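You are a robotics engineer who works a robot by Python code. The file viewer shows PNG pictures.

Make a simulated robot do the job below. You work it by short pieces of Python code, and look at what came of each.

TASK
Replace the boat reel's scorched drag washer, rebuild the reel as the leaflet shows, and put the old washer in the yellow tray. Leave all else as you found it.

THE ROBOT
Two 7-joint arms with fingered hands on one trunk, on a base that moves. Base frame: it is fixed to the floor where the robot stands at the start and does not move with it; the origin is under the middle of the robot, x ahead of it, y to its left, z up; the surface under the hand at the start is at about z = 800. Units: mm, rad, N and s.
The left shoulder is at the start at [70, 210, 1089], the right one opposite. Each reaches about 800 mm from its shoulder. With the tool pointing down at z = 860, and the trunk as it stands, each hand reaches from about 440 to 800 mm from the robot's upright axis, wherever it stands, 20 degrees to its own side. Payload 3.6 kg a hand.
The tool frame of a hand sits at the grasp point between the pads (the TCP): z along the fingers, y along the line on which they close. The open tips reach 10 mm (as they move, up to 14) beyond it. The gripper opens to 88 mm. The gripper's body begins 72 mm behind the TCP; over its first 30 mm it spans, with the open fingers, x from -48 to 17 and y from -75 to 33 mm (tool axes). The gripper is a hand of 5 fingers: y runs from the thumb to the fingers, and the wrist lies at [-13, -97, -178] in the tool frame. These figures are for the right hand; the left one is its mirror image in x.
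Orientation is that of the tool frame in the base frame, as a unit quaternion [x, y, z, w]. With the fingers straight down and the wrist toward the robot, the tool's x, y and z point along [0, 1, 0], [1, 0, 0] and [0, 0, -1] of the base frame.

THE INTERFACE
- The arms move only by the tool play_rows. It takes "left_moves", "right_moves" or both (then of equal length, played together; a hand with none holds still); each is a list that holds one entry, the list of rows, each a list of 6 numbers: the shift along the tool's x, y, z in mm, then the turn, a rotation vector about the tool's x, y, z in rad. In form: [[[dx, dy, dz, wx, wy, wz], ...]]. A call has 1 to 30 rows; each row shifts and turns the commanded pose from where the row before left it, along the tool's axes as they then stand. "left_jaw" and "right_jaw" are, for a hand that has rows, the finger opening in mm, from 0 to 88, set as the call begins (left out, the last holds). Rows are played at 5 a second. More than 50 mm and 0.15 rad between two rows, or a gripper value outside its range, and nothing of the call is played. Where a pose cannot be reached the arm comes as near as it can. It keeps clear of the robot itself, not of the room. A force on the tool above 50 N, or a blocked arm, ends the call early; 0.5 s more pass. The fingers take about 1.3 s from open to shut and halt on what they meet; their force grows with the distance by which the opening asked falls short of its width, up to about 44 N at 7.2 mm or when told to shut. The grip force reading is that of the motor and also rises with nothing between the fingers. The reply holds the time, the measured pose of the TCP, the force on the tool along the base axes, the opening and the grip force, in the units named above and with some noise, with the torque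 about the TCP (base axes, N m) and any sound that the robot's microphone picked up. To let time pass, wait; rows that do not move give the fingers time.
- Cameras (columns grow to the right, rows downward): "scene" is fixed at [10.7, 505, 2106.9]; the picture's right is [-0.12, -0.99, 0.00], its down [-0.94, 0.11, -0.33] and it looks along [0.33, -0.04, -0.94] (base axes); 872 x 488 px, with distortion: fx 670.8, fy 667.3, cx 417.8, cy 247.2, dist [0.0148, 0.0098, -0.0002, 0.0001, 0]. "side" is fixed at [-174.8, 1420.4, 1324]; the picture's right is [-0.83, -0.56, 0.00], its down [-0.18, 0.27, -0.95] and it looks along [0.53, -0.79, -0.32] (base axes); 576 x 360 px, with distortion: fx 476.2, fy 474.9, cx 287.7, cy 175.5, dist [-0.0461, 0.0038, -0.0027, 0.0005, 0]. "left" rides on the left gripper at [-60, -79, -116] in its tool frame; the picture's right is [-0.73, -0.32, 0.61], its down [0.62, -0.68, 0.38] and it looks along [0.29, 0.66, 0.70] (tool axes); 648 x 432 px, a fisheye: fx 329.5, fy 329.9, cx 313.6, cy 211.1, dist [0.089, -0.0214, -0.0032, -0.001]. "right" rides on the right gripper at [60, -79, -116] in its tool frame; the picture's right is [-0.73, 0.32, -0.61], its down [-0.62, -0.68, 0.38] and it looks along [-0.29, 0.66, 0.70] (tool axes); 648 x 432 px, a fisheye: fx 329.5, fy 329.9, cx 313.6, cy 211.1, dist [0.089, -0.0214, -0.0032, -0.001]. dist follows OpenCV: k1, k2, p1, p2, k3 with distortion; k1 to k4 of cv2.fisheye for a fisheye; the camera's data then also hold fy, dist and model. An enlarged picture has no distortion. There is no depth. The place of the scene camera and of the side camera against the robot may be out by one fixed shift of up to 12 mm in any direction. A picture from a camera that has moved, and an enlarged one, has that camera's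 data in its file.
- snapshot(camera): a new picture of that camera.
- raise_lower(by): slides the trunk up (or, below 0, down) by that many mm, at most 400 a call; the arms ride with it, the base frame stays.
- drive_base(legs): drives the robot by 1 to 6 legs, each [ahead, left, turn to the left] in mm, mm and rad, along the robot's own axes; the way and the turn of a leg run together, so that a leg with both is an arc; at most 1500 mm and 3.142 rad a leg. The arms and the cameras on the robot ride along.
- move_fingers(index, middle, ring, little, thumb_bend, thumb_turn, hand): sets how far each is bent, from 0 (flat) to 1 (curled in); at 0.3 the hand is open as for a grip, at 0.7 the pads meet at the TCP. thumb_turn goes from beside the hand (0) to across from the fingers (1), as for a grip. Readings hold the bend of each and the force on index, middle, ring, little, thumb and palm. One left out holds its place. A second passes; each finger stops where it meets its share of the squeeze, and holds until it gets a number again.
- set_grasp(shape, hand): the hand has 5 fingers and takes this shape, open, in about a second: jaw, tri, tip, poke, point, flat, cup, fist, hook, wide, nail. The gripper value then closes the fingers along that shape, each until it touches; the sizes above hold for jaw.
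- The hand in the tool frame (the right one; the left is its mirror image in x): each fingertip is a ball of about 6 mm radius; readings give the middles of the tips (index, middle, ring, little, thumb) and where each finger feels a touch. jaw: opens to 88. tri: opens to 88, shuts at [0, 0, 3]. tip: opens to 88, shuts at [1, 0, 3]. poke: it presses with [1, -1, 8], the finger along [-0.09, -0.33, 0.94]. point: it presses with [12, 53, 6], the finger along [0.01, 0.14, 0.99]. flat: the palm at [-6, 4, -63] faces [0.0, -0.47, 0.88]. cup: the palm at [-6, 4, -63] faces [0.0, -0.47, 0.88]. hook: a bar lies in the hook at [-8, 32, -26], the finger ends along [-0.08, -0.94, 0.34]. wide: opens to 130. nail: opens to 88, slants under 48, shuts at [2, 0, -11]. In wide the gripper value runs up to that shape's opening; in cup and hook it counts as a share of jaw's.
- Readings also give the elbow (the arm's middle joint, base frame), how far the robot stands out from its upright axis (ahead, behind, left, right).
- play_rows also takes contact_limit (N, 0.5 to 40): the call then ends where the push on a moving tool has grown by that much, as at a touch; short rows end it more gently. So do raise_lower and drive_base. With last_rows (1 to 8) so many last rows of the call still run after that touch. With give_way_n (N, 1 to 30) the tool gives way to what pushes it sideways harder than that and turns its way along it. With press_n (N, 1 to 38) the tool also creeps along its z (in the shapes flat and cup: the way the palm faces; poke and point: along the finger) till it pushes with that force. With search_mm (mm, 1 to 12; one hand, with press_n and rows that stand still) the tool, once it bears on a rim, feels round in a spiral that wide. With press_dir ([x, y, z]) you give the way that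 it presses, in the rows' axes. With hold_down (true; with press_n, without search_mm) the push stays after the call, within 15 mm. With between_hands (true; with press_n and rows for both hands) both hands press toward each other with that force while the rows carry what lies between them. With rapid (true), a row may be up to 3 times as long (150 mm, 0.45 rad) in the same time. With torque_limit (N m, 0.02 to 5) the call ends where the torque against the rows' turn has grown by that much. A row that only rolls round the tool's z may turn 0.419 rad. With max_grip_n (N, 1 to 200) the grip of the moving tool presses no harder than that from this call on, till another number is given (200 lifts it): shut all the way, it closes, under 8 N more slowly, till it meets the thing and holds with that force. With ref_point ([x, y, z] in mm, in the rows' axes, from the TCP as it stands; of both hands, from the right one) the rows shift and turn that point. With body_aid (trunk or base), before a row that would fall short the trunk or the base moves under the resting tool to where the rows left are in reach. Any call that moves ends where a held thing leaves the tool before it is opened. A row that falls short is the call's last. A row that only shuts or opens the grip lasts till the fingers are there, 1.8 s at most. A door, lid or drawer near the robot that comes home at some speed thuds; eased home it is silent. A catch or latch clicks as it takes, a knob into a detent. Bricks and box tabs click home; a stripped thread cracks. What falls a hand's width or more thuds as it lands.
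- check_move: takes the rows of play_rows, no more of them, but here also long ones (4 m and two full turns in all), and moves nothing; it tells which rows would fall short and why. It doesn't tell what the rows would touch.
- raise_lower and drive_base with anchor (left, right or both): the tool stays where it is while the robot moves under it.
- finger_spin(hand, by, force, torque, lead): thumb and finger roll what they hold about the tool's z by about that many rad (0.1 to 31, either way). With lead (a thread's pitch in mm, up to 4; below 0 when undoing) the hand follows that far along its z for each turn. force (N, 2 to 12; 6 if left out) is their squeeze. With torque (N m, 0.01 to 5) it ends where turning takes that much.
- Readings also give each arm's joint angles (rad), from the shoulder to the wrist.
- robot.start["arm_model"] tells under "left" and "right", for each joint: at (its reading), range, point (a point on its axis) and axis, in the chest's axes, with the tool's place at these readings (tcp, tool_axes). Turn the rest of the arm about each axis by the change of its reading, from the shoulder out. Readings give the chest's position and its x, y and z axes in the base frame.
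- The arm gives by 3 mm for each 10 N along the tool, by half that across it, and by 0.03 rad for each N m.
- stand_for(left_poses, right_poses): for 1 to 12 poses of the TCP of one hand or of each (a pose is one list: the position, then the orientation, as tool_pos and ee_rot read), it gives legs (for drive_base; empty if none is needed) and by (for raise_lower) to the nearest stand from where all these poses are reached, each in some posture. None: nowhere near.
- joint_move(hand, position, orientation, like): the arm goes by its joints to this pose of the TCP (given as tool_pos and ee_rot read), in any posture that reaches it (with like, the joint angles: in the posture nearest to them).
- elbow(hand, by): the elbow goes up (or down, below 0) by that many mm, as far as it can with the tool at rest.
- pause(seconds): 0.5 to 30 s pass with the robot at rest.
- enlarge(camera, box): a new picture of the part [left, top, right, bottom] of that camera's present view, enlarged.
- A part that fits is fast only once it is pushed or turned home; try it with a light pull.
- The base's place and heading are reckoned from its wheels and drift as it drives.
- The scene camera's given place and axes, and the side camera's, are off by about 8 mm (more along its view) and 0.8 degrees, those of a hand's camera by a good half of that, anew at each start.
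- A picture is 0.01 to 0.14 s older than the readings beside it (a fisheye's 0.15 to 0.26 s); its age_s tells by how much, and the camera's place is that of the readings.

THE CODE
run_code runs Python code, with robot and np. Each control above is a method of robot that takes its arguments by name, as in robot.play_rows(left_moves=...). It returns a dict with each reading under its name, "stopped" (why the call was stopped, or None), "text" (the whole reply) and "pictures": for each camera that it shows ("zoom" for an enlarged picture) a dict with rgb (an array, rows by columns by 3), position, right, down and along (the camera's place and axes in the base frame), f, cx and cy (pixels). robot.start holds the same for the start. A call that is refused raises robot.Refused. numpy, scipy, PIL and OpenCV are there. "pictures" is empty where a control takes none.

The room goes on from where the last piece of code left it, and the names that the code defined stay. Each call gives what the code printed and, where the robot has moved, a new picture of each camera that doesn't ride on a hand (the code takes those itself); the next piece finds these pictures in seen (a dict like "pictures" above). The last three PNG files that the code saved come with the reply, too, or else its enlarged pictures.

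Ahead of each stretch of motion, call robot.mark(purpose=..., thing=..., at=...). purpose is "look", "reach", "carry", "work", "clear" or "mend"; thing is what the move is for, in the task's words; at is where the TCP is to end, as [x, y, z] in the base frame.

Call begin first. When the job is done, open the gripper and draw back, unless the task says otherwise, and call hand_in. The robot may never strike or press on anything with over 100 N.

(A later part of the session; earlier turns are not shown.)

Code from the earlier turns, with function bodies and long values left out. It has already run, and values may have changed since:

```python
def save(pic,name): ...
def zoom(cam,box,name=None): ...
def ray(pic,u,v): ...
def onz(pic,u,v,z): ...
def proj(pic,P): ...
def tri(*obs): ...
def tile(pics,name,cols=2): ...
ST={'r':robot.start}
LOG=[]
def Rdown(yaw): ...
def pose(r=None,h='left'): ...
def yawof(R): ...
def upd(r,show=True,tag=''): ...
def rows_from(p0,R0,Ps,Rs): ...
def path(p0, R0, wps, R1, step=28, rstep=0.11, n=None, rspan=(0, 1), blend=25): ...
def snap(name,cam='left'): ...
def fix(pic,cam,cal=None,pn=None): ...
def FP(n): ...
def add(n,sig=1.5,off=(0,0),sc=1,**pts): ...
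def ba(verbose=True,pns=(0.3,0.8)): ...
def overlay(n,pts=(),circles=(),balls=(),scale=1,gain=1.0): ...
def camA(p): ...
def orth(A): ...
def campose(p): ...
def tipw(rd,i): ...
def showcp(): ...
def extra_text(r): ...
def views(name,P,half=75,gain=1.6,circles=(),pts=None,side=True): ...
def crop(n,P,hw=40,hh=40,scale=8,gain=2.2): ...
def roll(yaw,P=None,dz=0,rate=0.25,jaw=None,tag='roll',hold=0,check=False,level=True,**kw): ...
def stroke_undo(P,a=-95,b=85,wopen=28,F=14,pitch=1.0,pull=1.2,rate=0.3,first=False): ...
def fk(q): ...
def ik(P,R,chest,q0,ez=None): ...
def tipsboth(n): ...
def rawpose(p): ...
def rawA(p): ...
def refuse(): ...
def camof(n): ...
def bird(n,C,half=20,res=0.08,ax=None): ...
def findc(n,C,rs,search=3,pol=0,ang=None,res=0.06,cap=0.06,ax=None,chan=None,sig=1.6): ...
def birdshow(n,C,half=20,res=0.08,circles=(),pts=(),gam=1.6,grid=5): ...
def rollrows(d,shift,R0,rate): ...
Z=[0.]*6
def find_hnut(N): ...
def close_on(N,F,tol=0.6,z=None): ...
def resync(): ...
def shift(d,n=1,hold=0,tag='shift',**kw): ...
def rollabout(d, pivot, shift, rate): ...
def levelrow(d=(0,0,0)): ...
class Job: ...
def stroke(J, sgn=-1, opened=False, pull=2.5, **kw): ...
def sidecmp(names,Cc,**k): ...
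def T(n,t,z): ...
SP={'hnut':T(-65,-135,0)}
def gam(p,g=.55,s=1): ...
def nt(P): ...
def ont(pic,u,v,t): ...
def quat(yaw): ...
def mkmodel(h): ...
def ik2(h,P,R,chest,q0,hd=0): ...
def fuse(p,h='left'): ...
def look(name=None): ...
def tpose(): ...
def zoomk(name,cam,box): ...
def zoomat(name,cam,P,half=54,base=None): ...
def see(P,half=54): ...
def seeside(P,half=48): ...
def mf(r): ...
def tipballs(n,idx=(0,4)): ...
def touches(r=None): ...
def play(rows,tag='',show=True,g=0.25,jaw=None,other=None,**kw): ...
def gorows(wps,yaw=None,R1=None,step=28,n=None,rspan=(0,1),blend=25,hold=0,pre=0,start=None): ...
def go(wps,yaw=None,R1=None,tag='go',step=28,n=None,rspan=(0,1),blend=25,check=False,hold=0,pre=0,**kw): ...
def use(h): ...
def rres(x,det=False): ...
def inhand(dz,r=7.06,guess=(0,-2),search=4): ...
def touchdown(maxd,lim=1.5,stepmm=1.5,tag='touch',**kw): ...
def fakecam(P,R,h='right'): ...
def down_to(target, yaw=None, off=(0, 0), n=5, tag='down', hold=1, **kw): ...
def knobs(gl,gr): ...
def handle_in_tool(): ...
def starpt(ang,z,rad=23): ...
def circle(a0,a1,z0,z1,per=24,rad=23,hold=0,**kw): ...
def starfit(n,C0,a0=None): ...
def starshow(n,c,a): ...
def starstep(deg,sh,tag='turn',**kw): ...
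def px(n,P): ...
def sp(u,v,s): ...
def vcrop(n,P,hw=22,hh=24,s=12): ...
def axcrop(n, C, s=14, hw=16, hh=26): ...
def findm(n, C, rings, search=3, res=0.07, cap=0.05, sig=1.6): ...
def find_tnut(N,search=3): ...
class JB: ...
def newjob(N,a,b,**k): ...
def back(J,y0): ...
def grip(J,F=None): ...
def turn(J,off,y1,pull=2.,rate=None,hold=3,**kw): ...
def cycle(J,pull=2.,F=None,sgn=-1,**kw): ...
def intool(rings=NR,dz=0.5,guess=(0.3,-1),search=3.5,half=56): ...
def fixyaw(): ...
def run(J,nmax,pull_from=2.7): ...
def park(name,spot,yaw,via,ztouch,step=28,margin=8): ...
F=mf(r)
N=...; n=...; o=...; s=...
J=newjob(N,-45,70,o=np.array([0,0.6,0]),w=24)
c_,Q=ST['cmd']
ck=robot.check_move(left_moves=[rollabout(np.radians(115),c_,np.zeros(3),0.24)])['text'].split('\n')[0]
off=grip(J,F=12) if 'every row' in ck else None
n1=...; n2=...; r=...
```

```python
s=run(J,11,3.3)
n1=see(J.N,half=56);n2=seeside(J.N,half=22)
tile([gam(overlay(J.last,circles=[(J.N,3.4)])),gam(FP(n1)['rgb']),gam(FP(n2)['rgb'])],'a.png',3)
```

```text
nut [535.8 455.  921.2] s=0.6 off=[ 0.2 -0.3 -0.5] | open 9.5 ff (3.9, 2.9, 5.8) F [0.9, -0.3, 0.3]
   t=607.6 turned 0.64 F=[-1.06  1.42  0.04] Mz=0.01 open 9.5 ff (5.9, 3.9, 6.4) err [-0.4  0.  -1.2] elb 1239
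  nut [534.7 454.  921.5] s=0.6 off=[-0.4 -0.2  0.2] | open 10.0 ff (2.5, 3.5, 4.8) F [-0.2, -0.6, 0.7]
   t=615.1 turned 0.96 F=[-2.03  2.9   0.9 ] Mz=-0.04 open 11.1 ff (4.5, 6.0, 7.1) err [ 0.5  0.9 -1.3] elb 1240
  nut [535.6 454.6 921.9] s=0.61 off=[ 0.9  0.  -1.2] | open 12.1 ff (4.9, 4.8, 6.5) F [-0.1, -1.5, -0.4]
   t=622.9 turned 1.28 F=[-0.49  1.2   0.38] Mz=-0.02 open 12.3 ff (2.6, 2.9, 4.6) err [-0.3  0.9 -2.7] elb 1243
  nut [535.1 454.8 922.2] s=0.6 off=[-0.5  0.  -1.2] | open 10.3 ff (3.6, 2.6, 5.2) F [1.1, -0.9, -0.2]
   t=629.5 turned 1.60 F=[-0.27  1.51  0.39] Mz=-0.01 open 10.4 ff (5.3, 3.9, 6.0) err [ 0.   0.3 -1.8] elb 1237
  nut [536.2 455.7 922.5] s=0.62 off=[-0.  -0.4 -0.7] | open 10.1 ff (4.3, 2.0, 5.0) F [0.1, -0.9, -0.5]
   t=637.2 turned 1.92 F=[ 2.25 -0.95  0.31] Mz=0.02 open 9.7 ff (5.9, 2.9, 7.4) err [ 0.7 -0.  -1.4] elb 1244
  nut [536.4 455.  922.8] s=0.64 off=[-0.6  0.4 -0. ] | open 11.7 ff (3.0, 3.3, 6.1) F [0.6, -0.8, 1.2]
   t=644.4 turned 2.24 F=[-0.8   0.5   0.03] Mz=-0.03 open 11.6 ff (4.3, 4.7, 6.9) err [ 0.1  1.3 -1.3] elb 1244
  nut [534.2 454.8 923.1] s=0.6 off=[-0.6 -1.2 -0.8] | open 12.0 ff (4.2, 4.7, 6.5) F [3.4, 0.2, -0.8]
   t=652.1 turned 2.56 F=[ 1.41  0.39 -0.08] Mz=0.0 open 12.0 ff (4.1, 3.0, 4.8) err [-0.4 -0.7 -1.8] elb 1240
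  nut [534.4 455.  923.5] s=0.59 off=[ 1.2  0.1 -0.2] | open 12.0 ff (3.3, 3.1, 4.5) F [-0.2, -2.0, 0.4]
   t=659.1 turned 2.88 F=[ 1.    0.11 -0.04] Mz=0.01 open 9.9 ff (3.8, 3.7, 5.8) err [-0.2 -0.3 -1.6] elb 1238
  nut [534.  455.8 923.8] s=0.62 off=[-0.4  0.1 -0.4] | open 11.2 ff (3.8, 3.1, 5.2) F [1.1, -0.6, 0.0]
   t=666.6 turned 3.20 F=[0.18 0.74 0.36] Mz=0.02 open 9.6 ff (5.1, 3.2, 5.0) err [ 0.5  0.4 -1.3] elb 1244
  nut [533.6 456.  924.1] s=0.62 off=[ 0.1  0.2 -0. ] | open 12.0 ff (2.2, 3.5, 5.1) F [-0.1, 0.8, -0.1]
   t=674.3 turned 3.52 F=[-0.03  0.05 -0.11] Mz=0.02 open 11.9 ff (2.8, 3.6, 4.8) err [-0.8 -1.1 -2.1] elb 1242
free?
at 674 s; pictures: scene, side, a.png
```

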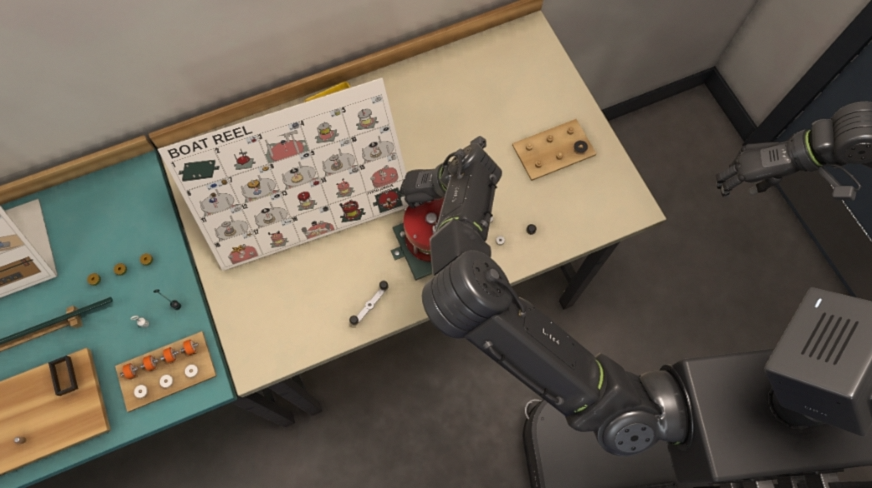

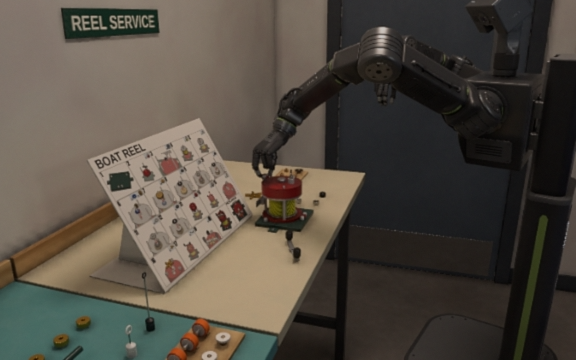

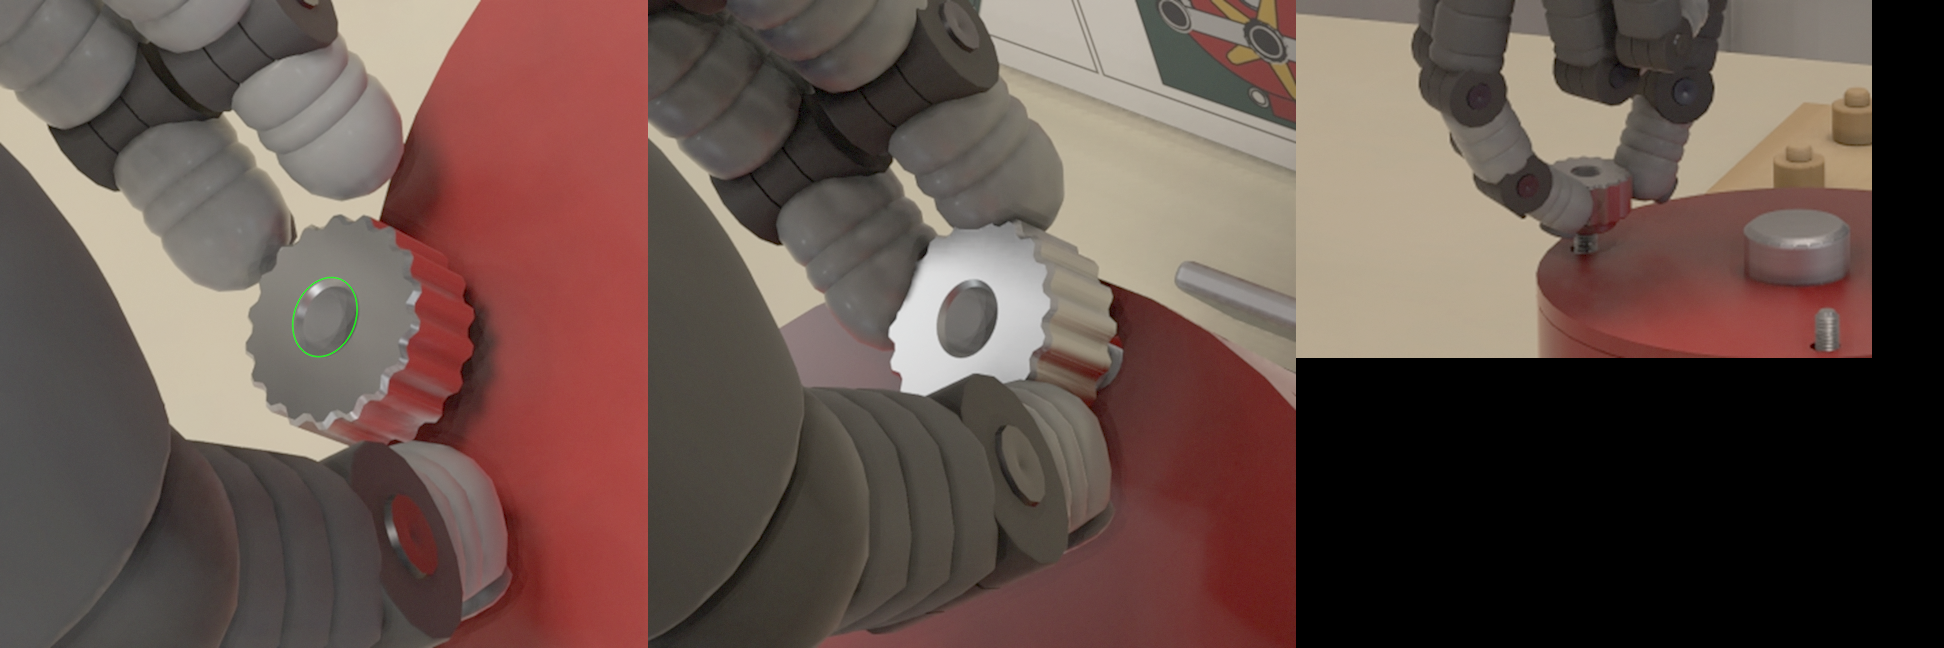

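```python
robot.mark(purpose='carry',thing='far thumb nut',at=[*map(float,T(50,-130,813.))])
r=shift([0,0,7],n=2,hold=0,tag='lift',g=0);F=mf(r)
if F[2]>-2 and r['left_finger forces'][4]>3:
    P=tpose()[0]
    r=park('far thumb nut',T(50,-130,0),20,[P+[3,-5,16],T(52,-100,945)],813.5)
    o,s,n1,c=intool();print(o,s,c)
    if r['stopped'] and 'changed' in r['stopped'] and abs(tpose()[0][2]-813.5)<2.5:
        SP['nutF']=c.copy()
        robot.mark(purpose='clear',thing='far thumb nut',at=[*map(float,T(50,-130,860.))])
        r=play([Z,Z],tag='open',jaw=24,max_grip_n=20,g=0)
        CC=np.array([490,443.,910.3]);robot.mark(purpose='reach',thing='red cover',at=[486.,439.,897.])
        P=tpose()[0];wps=[P+[0,0,45],T(45,-105,950),T(10,-20,975),[486,439,965]]
        print(go(wps,yaw=-45,rspan=(0.15,.95),check=True))
        r=go(wps,yaw=-45,rspan=(0.15,.95),hold=0,tag='toCover',blend=18)
        r=upd(robot.set_grasp(shape='wide',hand='left'),show=False);resync();print(r['left_fingertips'],r['left_opening'],r['left_joint angles'],r['left_elbow'])
        n=see(CC,half=130);n2=seeside([486,439,950],half=60)
        tile([gam(FP(n1)['rgb']),gam(FP(n)['rgb']),gam(FP(n2)['rgb'])],'a.png',3)
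for tag,d in LOG:
    if d.get('left_shape')=='wide' and tag in('close',): print(d['left_opening'],d['left_fingertips'])
```

```text
[lift] t=675.3 P=[533.65 453.88 932.92] err=[-0.17 -0.91 -2.32] yaw=69.8 tilt=[-1. -1.] F=[-0.4 -0.2  0.5] Mz=-0.02 open=12.1 ff=[2.6, 3.6, 0.0, 0.0, 4.8] elb=1245 
every row is in reach
[carry] t=678.4 P=[571.24 330.4  819.25] err=[-0.27 -0.23 -2.25] yaw=20.1 tilt=[1. 3.] F=[ 0.3  0.3 -0.2] Mz=0.0 open=12.6 ff=[2.6, 2.7, 0.0, 0.0, 4.7] elb=1184 
[touch] t=680.2 P=[571.93 331.03 814.4 ] err=[0.49 0.46 3.22] yaw=20.2 tilt=[0. 3.] F=[0.6 0.4 1. ] Mz=0.02 open=12.4 ff=[2.7, 2.7, 0.0, 0.0, 4.8] elb=1176 ["stopped in row 6 (left hand): the force on the tool changed by as much as was asked; the commanded pose now lies on the row's line, as far along as the tool got"]
[0.16 1.93 0.5 ] 0.58 [573.69 331.84 813.9 ]
[open] t=682.0 P=[571.93 331.12 814.3 ] err=[-0.    0.09 -0.11] yaw=20.2 tilt=[0. 3.] F=[-0.11 -0.21  0.13] Mz=0.02 open=23.7 ff=[0.1, 0.0, 0.0, 0.0, 0.1] elb=1176 
every row is in reach
[toCover] t=686.0 P=[485.19 439.09 963.26] err=[-0.81  0.09 -1.74] yaw=-45.1 tilt=[ 1. -7.] F=[-0.2  0.   0.1] Mz=-0.01 open=23.7 ff=[0.0, 0.0, 0.0, 0.1, 0.0] elb=1136 
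[[-5.3, 70.2, -12.3], [9.0, 70.0, -9.9], [22.5, 66.4, -10.8], [38.9, 58.6, -25.1], [1.0, -70.0, -12.0]] 129.4 [-0.649, 1.749, 0.649, 1.536, 2.176, -1.096, -0.826] [131.8, 509.0, 1136.0]
100.4 [[-6.5, 54.2, -0.6], [9.6, 59.4, -0.2], [23.2, 50.4, 0.3], [36.6, 48.0, -16.4], [-0.2, -57.8, -2.3]]
101.8 [[-6.1, 57.3, -3.1], [11.9, 56.5, -1.5], [22.4, 51.5, 0.4], [36.1, 46.1, -14.8], [0.2, -58.1, -3.6]]
at 687 s; pictures: scene, side, a.png
```

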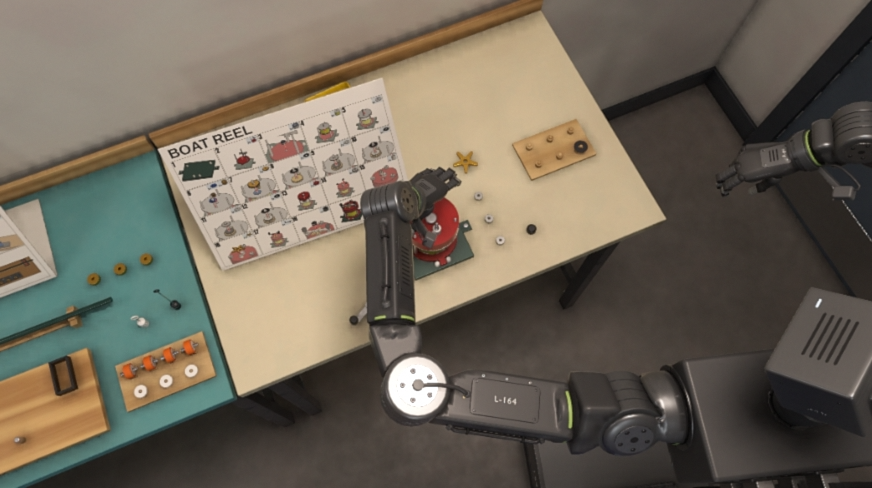

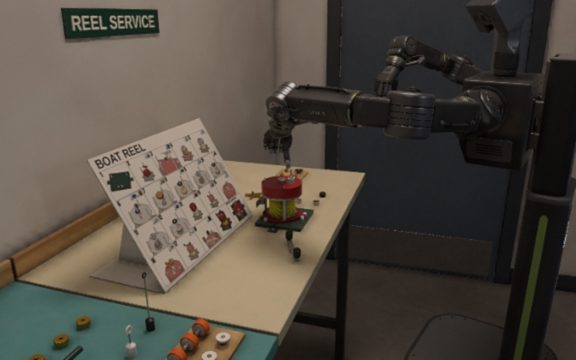

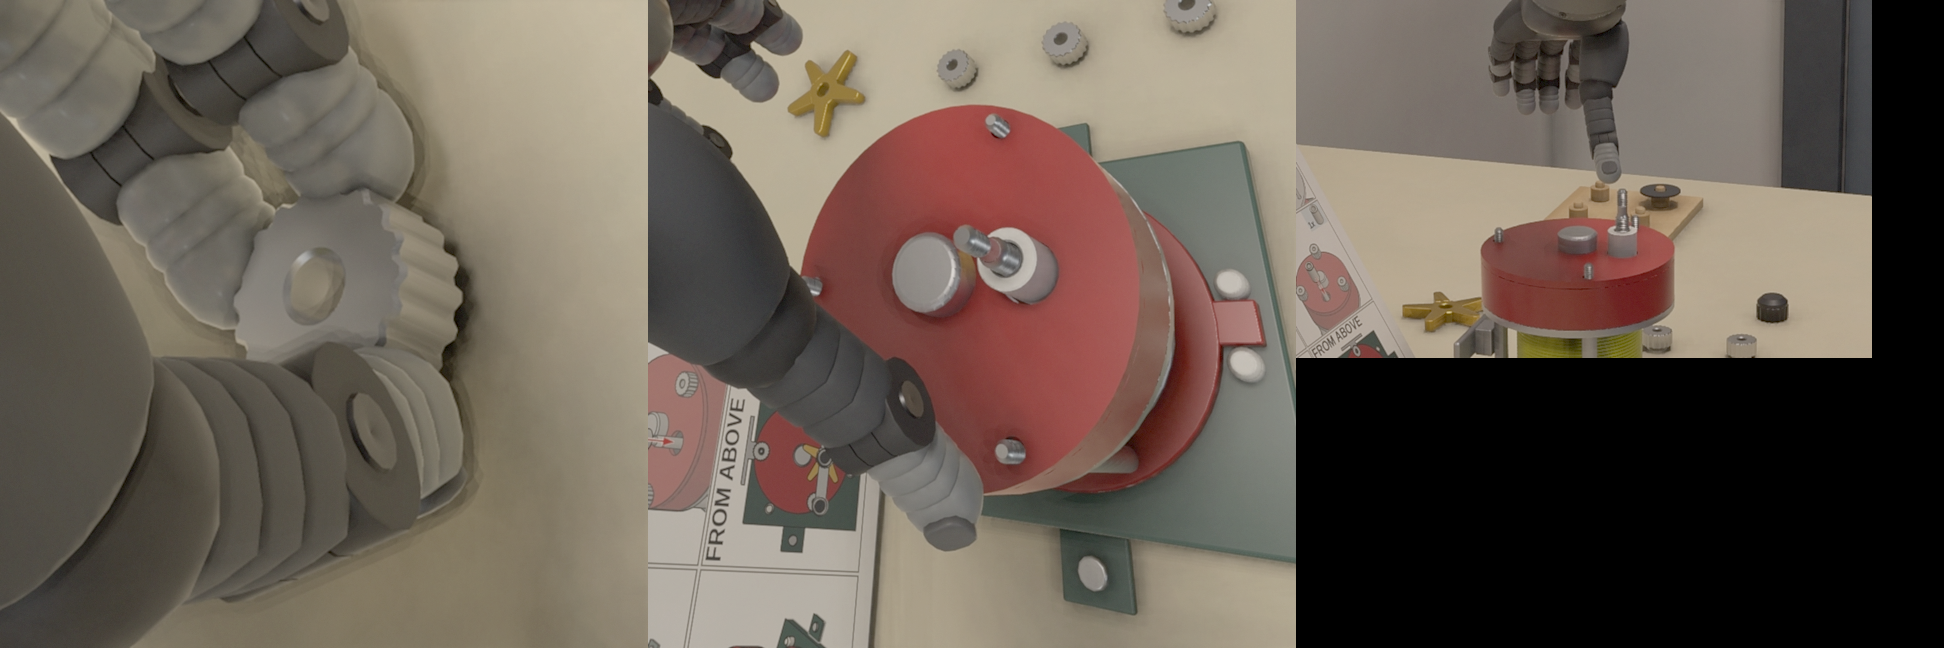

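```python
P,R=tpose()
zoomat('Rw','right',P+[0,0,0],half=60);zoomat('Sw','scene',P,half=45)
cc=findm(n,CC,[(53.5,1,0)],search=4,res=0.15);print('cover',cc, R.T@(cc[0]-P))
for rr in (52.5,53,53.5,54): print(rr,findm(n,cc[0],[(rr,1,0)],search=2,res=0.15))
tile([gam(FP('Rw')['rgb']),gam(overlay(n,circles=[(cc[0],53.5)])),gam(FP('Sw')['rgb'])],'a.png',3)
```

```text
cover (array([489.77, 442.55, 910.3 ]), 0.7) [ 5.77  0.28 52.96]
52.5 (array([490.6 , 441.43, 910.3 ]), 0.44)
53 (array([489.32, 442.4 , 910.3 ]), 0.51)
53.5 (array([489.77, 442.55, 910.3 ]), 0.7)
54 (array([490.07, 442.93, 910.3 ]), 0.62)
at 687 s; pictures: none, as the robot has not moved
```

View a.png

```text
The path a.png is not an absolute path, it should start with `/`. Maybe you meant /a.png?
```

```python
tile([gam(FP('Rw')['rgb']),gam(overlay(n,circles=[(cc[0],53.5)])),gam(FP('Sw')['rgb'])],'b.png',3)
import os;print(os.getcwd(),os.listdir('.')[-5:])
```

```text
/workdir/runs/start0 ['c.png', '.shown', 'printed.txt', 'pics', 'b.png']
at 687 s; pictures: none, as the robot has not moved
```

View /workdir/runs/start0/b.png

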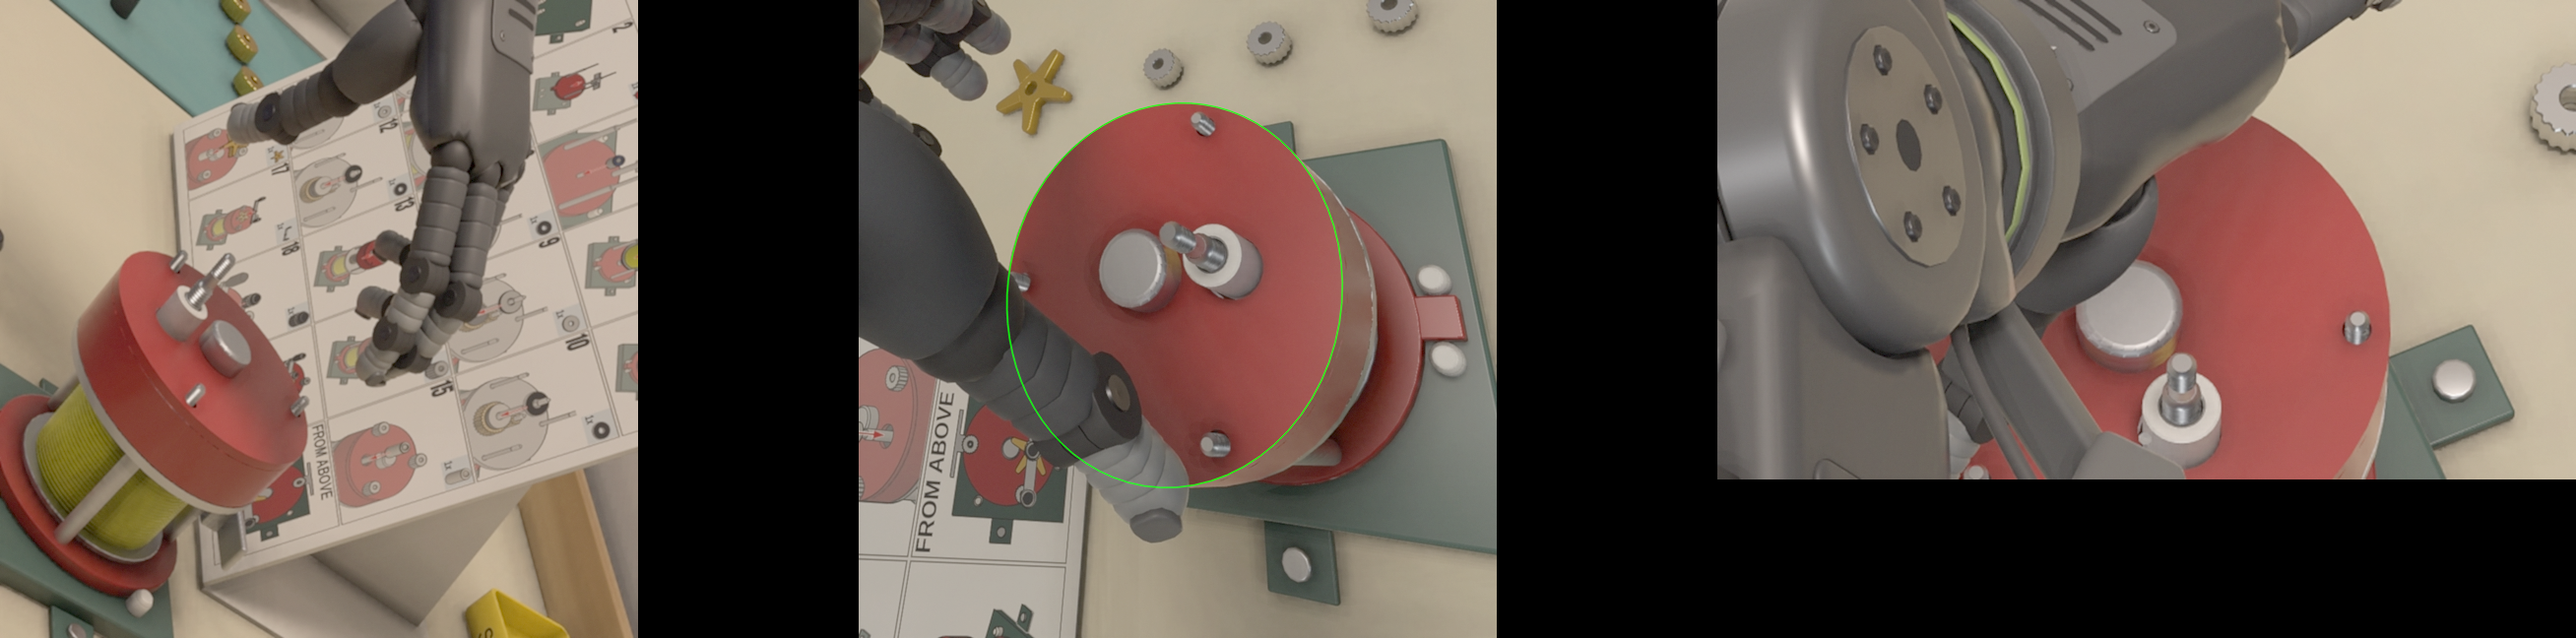

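```python
k=2616/2576
X,e=tri((FP('Rw'),268*k,118*k),(FP(n),1117*k-872,392*k));print(R.T@(X-P),e)
print(overlay('Rw').shape)
im=overlay('Rw',pts=[P+R@[0,y,z] for y in(-70,-60,-50,-40,-30) for z in (-12,-32,-52)]+[P+R@[-5,y,z] for y in(70,60,50) for z in (-12,-32,-52)],balls=[(P+R@np.array(t),6) for t in r['left_fingertips']],scale=1.6)
tile([gam(im)],'a.png',1)
```

```text
[ -6.87 -46.85 -15.27] [0.7, 0.7]
(648, 648, 3)
at 687 s; pictures: a.png
```

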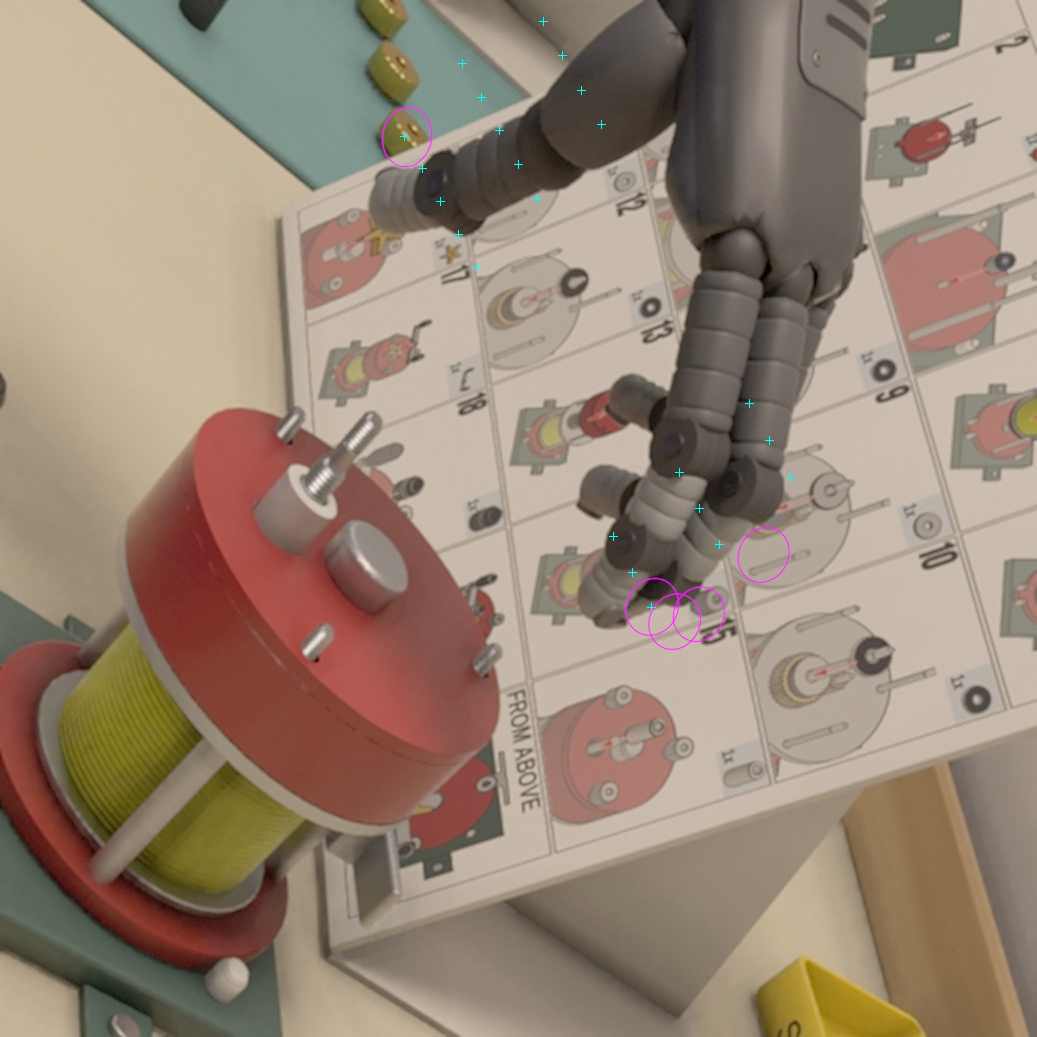

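```python
CC=cc[0].copy()
r=upd(robot.set_grasp(shape='tri',hand='left'),show=False);resync()
robot.mark(purpose='reach',thing='red cover',at=[*map(float,CC[:2]),919.5])
r=go([[*CC[:2],958],[*CC[:2],940],[*CC[:2],925]],yaw=-45,n=8,pre=2,hold=2,jaw=30,max_grip_n=25,tag='down')
n=see([*CC[:2],918],half=60);P,R=tpose()
b=findc(n,[*CC[:2],918.3],np.arange(8.2,9.6,.2),search=3);print(b,R.T@(b[0]-P))
n2=seeside([*CC[:2],918],half=24)
tile([gam(overlay(n,circles=[b[:2],([*b[0][:2],910.3],11)])),gam(overlay(n2,circles=[b[:2],([*b[0][:2],910.3],11)]))],'a.png',2)
```

```text
[down] t=691.5 P=[490.32 441.29 925.5 ] err=[ 0.55 -1.26  0.5 ] yaw=-45.1 tilt=[-1.  1.] F=[0.17 0.19 0.  ] Mz=0.0 open=30.7 ff=[0.0, 0.0, 0.0, 0.0, 0.1] elb=1135 
(array([491.5 , 441.64, 918.3 ]), np.float64(9.46), 0.52) [1.08 0.6  7.2 ]
at 691 s; pictures: scene, side, a.png
```

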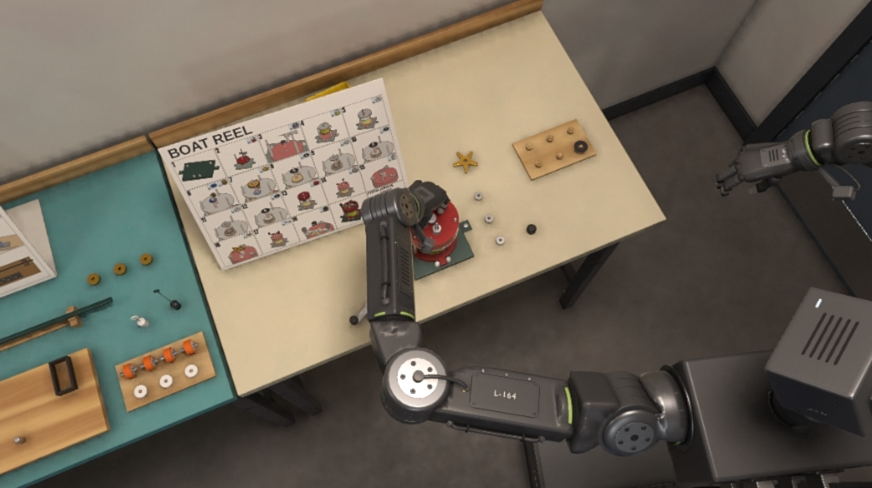

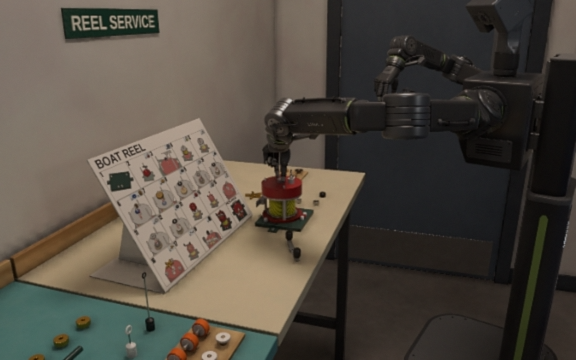

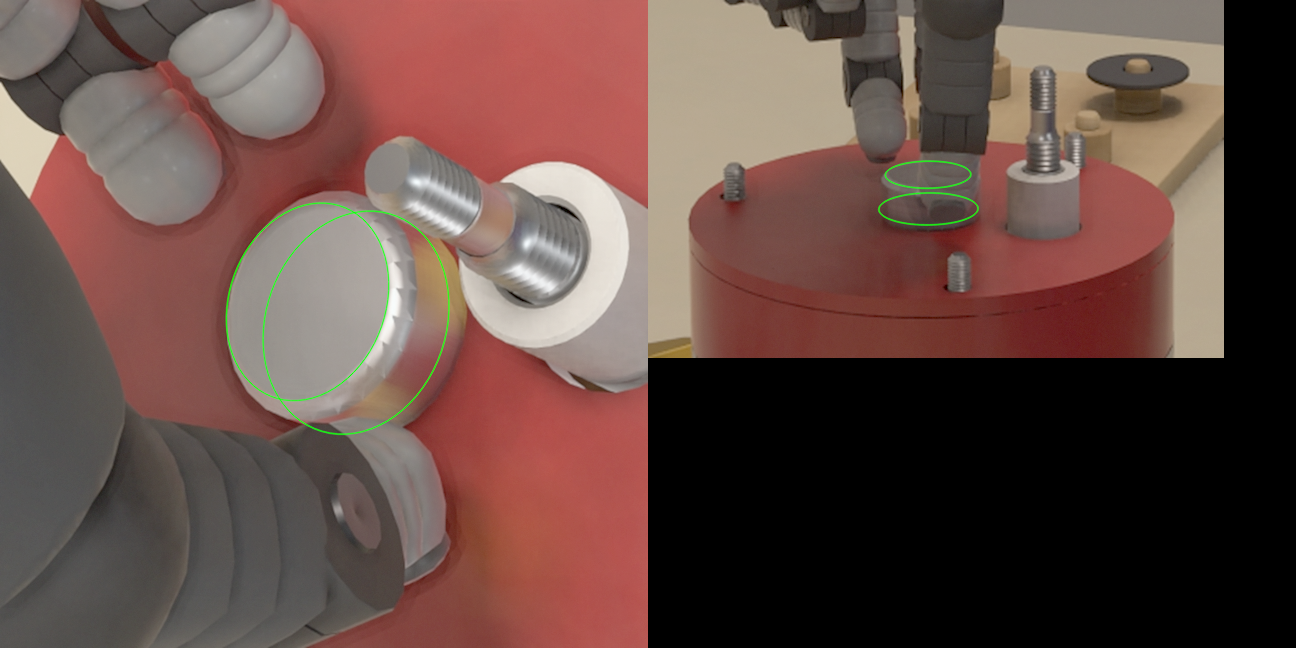

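```python
r=touchdown(9,lim=2,stepmm=1.5)
r=play([Z,Z,Z],tag='close',jaw=0,max_grip_n=12,g=0);print(touches(r),r['left_fingertips'])
n0=see([*CC[:2],918],half=60)
robot.mark(purpose='work',thing='red cover',at=[*map(float,CC[:2]),970.])
c_,Q=ST['cmd']
r=play([[*map(float,Q.T@np.array([0,0,d])),0,0,0] for d in (1.5,2,2,1.5)]+[Z]*3,tag='lift',g=0,contact_limit=8);print(touches(r),r['left_fingertips'],r['left_moment'])
n1=see(tpose()[0],half=60);n2=seeside([*CC[:2],910],half=36)
tile([gam(FP(n0)['rgb']),gam(FP(n1)['rgb']),gam(FP(n2)['rgb'])],'a.png',3)
```

```text
[touch] t=693.4 P=[490.53 443.13 920.06] err=[0.61 0.9  3.94] yaw=-45.1 tilt=[-2.  0.] F=[ 0.6 -0.1 -0.2] Mz=-0.04 open=31.0 ff=[0.0, 0.6, 0.0, 0.0, 0.0] elb=1133 ["stopped in row 6 (left hand): the force on the tool changed by as much as was asked; the commanded pose now lies on the row's line, as far along as the tool got"]
[close] t=695.0 P=[491.69 439.99 926.55] err=[ 1.17 -3.14  6.49] yaw=-45.0 tilt=[5. 2.] F=[0.39 0.16 5.75] Mz=0.02 open=2.3 ff=[0.9, 0.5, 0.1, 0.0, 0.9] elb=1133 
[[-5.1, 6.1, 10.7], [3.4, 6.9, 8.7], None, None, [0.5, -12.7, 10.0]] [[-8.2, 4.4, 4.3], [7.1, 9.3, 3.2], [21.6, -6.1, -46.2], [30.3, -6.6, -51.9], [1.4, -9.6, 3.3]]
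[lift] t=697.3 P=[491.92 441.67 927.52] err=[ 0.23  1.67 -6.03] yaw=-45.0 tilt=[ 2. -2.] F=[ 0.6 -0.8  0.7] Mz=-0.01 open=0.0 ff=[0.0, 0.0, 0.1, 0.0, 0.0] elb=1134 ["stopped in row 4 (left hand): the force on the tool changed by as much as was asked; the commanded pose now lies on the row's line, as far along as the tool got"]
[None, None, None, None, None] [[-6.7, -2.6, 2.0], [7.7, -0.1, 1.2], [20.3, -4.5, -50.9], [29.5, -6.1, -56.1], [0.0, 0.4, 0.0]] [0.02, 0.0, -0.01]
at 697 s; pictures: scene, side, a.png
```

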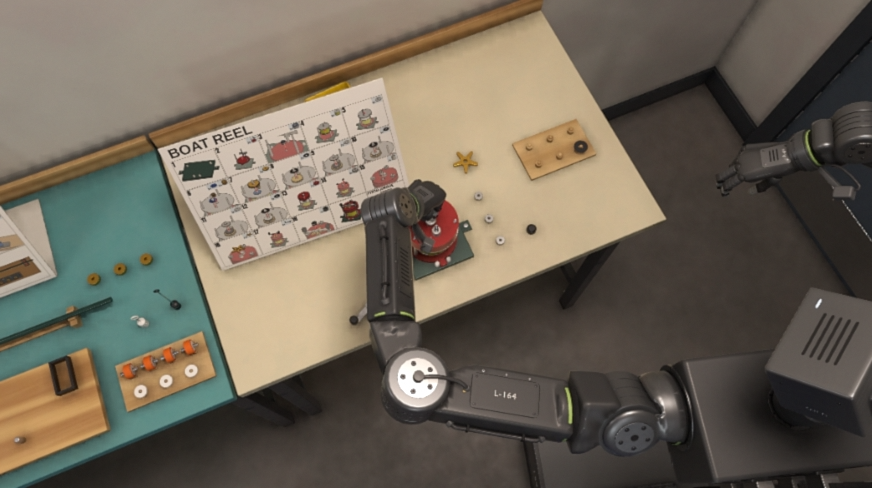

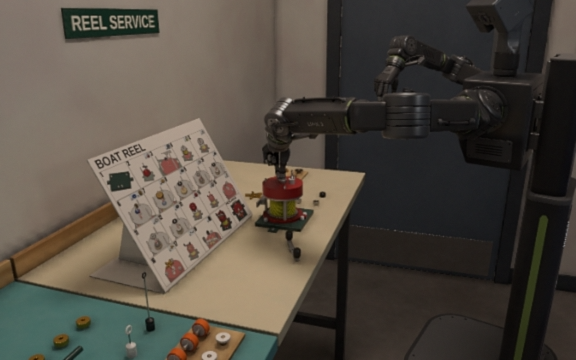

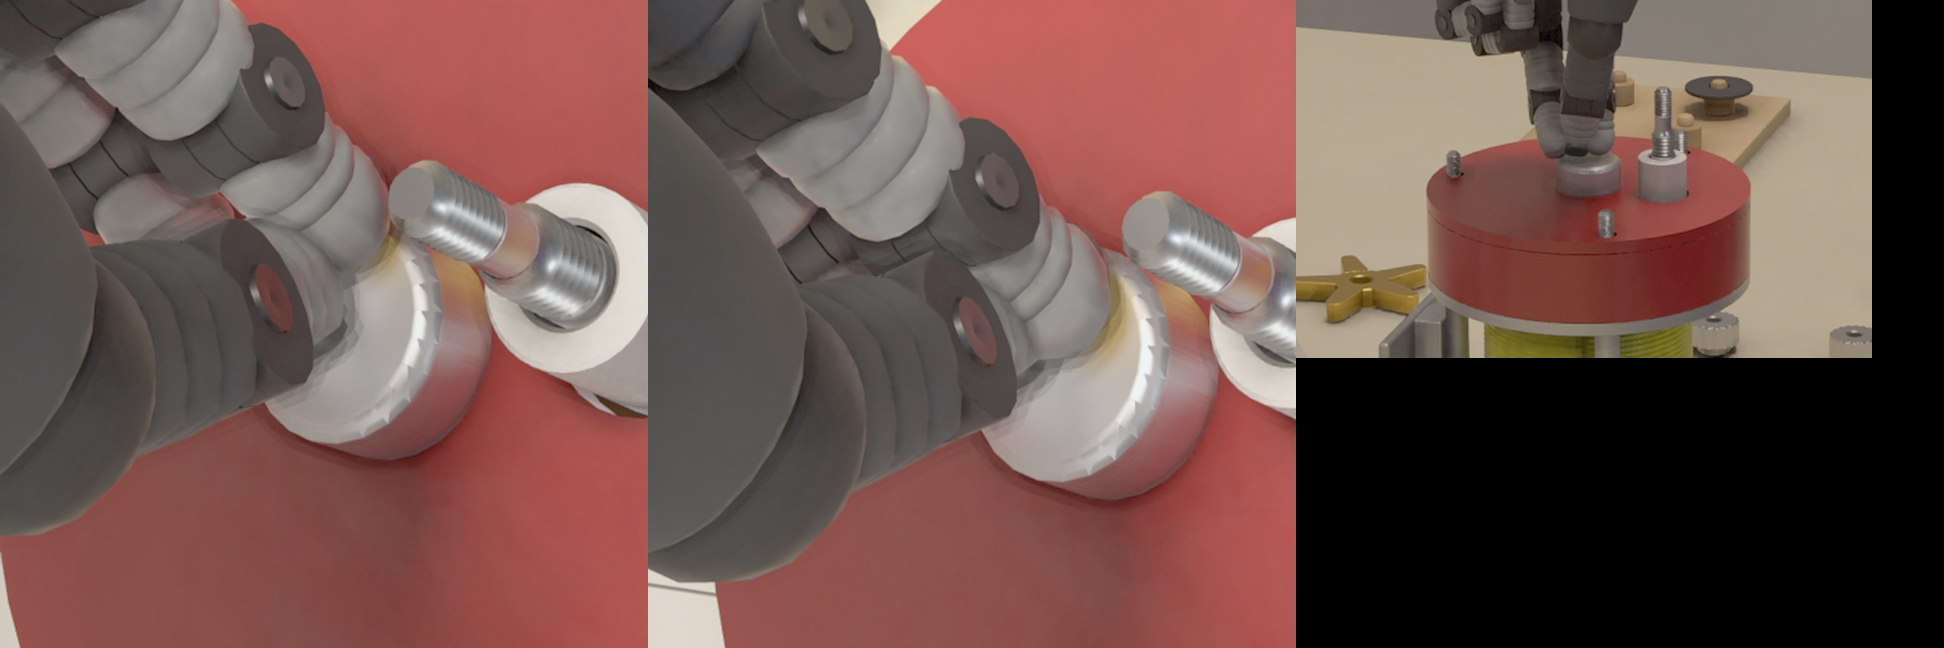

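```python
for tag,d in LOG[-4:]:
    print(tag,d.get('time_s'),d.get('left_tool_pos'),d.get('left_contact_force'),d.get('left_mean force'),d.get('left_finger forces'),d.get('left_grip_force'),d.get('left_opening'),d.get('chest position'))
print(LOG[-2][1]['text'][:300])
print(robot.start['text'][:3000])
```

```text
down 691.5 [491.5, 441.6, 923.5] [-0.5, -0.1, 0.1] [0.17, 0.19, 0.0] [0.0, 0.0, 0.0, 0.0, 0.1, 0.1] 0.2 30.7 [2.2, 1.4, 1093.9]
touch 693.4 [491.6, 443.5, 918.3] [0.6, -0.1, -0.2] None [0.0, 0.6, 0.0, 0.0, 0.0, 0.0] 0.1 31.0 [2.1, 1.3, 1093.9]
close 695.0 [492.2, 439.9, 924.3] [0.4, -1.4, 15.3] [0.39, 0.16, 5.75] [0.9, 0.5, 0.1, 0.0, 0.9, 0.0] 6.0 2.3 [1.2, -2.5, 1093.9]
lift 697.3 [493.1, 442.9, 926.1] [0.6, -0.8, 0.7] None [0.0, 0.0, 0.1, 0.0, 0.0, 0.1] 8.0 0.0 [1.6, 0.1, 1093.9]
time_s: 695.0
left_tool_pos: [492.2, 439.9, 924.3]
left_ee_rot: [0.924, 0.383, 0.002, -0.001]
left_contact_force: [0.4, -1.4, 15.3]
left_mean force: [0.39, 0.16, 5.75]
left_moment: [0.12, 0.14, 0.02]
left_opening: 2.3
left_grip_force: 6.0
left_shape: tri
left_bend: [0.7, 0.67, 0.95, 0.96, 0.68, 1.0]
time_s: 0.0
left_tool_pos: [373.2, 405.1, 1093.2]
left_ee_rot: [0.707, 0.707, -0.001, 0.0]
left_contact_force: [-0.6, -0.4, -0.3]
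left_moment: [0.0, -0.01, -0.03]
left_opening: 87.6
left_grip_force: 0.1
left_shape: jaw
left_bend: [0.3, 0.3, 0.3, 0.3, 0.3, 0.97]
left_finger forces: [0.1, 0.1, 0.1, 0.0, 0.0, 0.0]
left_fingertips: [[-4.5, 48.7, 1.4], [9.0, 50.4, 3.1], [22.9, 49.9, 0.5], [36.3, 47.3, -15.8], [-0.1, -50.0, 1.2]]
left_joint angles: [0.778, 2.025, -0.356, 2.126, 1.869, -1.171, 0.382]
left_elbow: [1.5, 489.0, 1200.3]
right_tool_pos: [464.4, 91.6, 1072.3]
right_ee_rot: [0.708, 0.706, 0.0, 0.001]
right_contact_force: [-0.8, 0.0, 0.0]
right_moment: [-0.03, 0.0, -0.01]
right_opening: 87.5
right_grip_force: 0.1
right_shape: jaw
right_bend: [0.3, 0.3, 0.3, 0.3, 0.3, 0.97]
right_finger forces: [0.0, 0.0, 0.1, 0.0, 0.0, 0.0]
right_fingertips: [[5.0, 49.2, 2.1], [-8.8, 50.2, 2.7], [-22.7, 50.2, -0.4], [-36.0, 47.8, -15.3], [-0.2, -51.4, 0.7]]
right_joint angles: [2.222, 0.096, -1.731, 1.681, 1.557, -1.41, 1.587]
right_elbow: [318.0, -214.4, 1274.1]
trunk travel left (down, up): [-625.0, 315.0]
robot x, y, heading: [0.0, -0.6, 0.0]
stands out: [529.0, 267.0, 566.0, 274.0]
chest position: [1.8, 1.4, 1089.0]
chest axes: [[1.0, 0.0, -0.0018], [0.0, 1.0, -0.0018], [0.0018, 0.0018, 1.0]]
at 697 s; pictures: none, as the robot has not moved
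```

```python
robot.mark(purpose='mend',thing='red cover',at=[*map(float,CC[:2]),919.3])
resync()
r=play([[0,0,-1.5,0,0,0],Z,Z],tag='open',jaw=29,max_grip_n=25,g=0)
def find_boss(C,search=3):
    n=see([*C[:2],918],half=60);c,s=findm(n,[*C[:2],918.3],[(9.1,1,0),(11,.5,-8)],search=search);return c,s,n
b,s,n=find_boss([491,442]);P,R=tpose();print(b,s,R.T@(b-P))
r=down_to([*b[:2],919.3],yaw=-45,off=(0.1,-0.6),n=4,hold=3)
b,s,n=find_boss(b);P,R=tpose();print(b,s,R.T@(b-P),r['left_fingertips'],touches(r))
zoomat('Rb','right',b,half=22)
tile([gam(overlay(n,circles=[(b,9.1),([*b[:2],910.3],11)])),gam(FP('Rb')['rgb'])],'a.png',2)
```

```text
[open] t=698.4 P=[490.83 441.88 927.99] err=[-1.09  0.22 -1.03] yaw=-45.0 tilt=[1. 6.] F=[-0.03  0.08  0.16] Mz=0.0 open=28.3 ff=[0.0, 0.0, 0.0, 0.0, 0.0] elb=1134 
[487.95 440.85 918.3 ] 0.42 [-2.82 -1.27  9.68]
[down] t=699.9 P=[487.61 440.7  918.63] err=[-1.47  0.5  -1.39] yaw=-45.0 tilt=[3. 5.] F=[0.17 0.01 0.88] Mz=0.06 open=28.1 ff=[1.0, 0.0, 0.0, 0.1, 0.0] elb=1131 
[487.53 441.62 918.3 ] 0.37 [ 0.59 -0.7   0.33] [[-6.7, 20.6, 4.3], [6.8, 19.6, 3.0], [21.3, -5.5, -45.3], [31.3, -7.4, -51.3], [-0.4, -21.5, 2.3]] [[-11.6, 21.0, 9.9], None, None, None, None]
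at 700 s; pictures: scene, side, a.png
```

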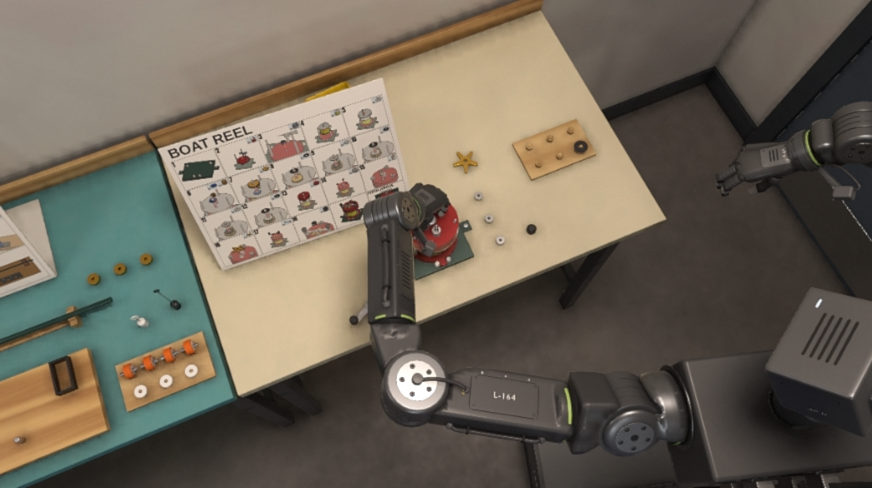

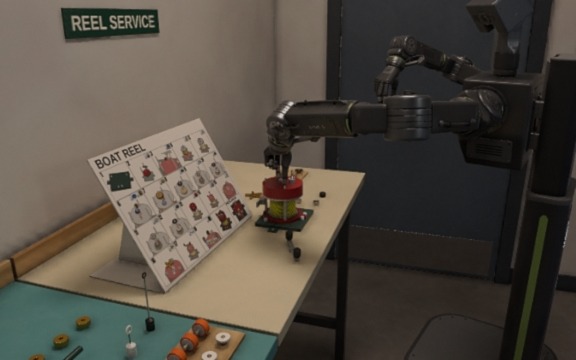

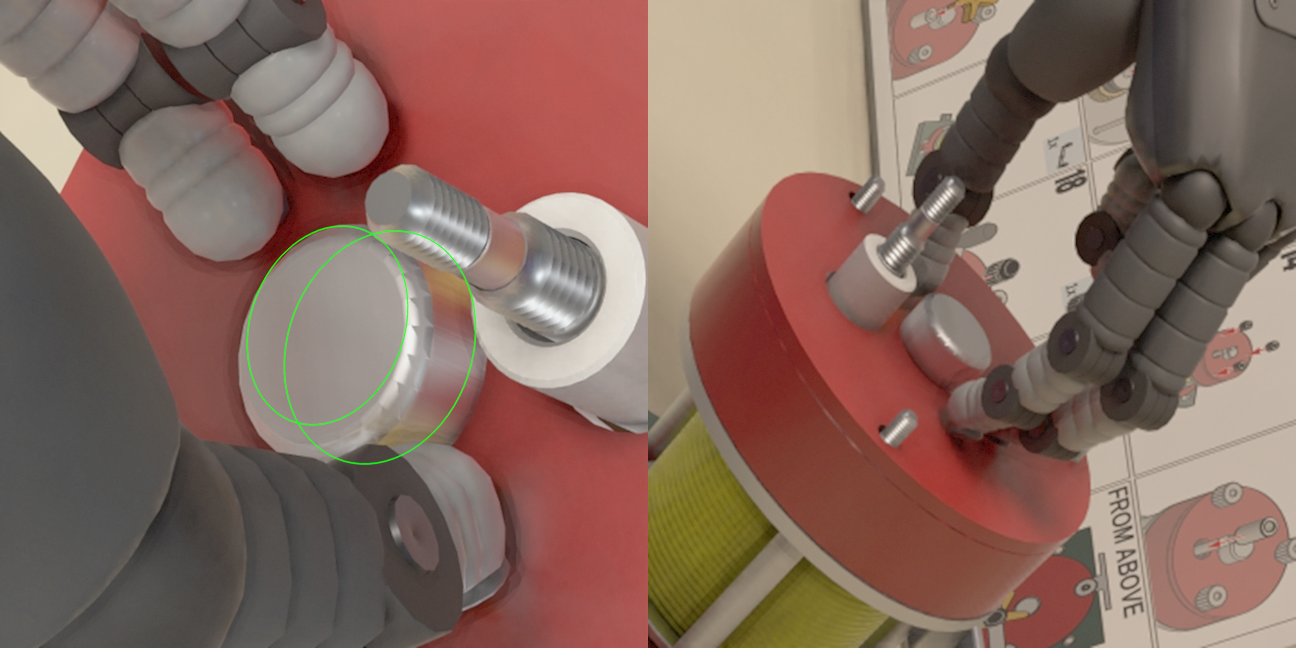

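```python
r=play([[0.4,-0.4,0.4,0,0,0],Z,Z,Z],tag='close16',jaw=16,max_grip_n=8,g=0);print(touches(r),r['left_fingertips'],r['left_grip_force'],r['left_contact_force'])
n=see([*b[:2],918],half=60);zoomat('Rb','right',b,half=16)
tile([gam(FP(n)['rgb']),gam(FP('Rb')['rgb'])],'a.png',2)
```

```text
[close16] t=701.4 P=[487.27 440.62 921.88] err=[-1.44 -0.27  2.61] yaw=-45.0 tilt=[5. 6.] F=[-1.06  0.05  7.32] Mz=0.03 open=18.4 ff=[1.0, 2.0, 0.0, 0.0, 5.3] elb=1131 
[[-3.7, 9.5, 3.5], [6.6, 9.5, 5.1], None, None, [0.4, -9.2, 4.0]] [[-6.4, 12.0, 3.2], [6.9, 12.9, 2.3], [21.5, -5.1, -52.0], [30.2, -7.9, -56.5], [-0.6, -9.5, 1.2]] 4.5 [-1.4, -0.1, 7.0]
at 701 s; pictures: scene, side, a.png
```

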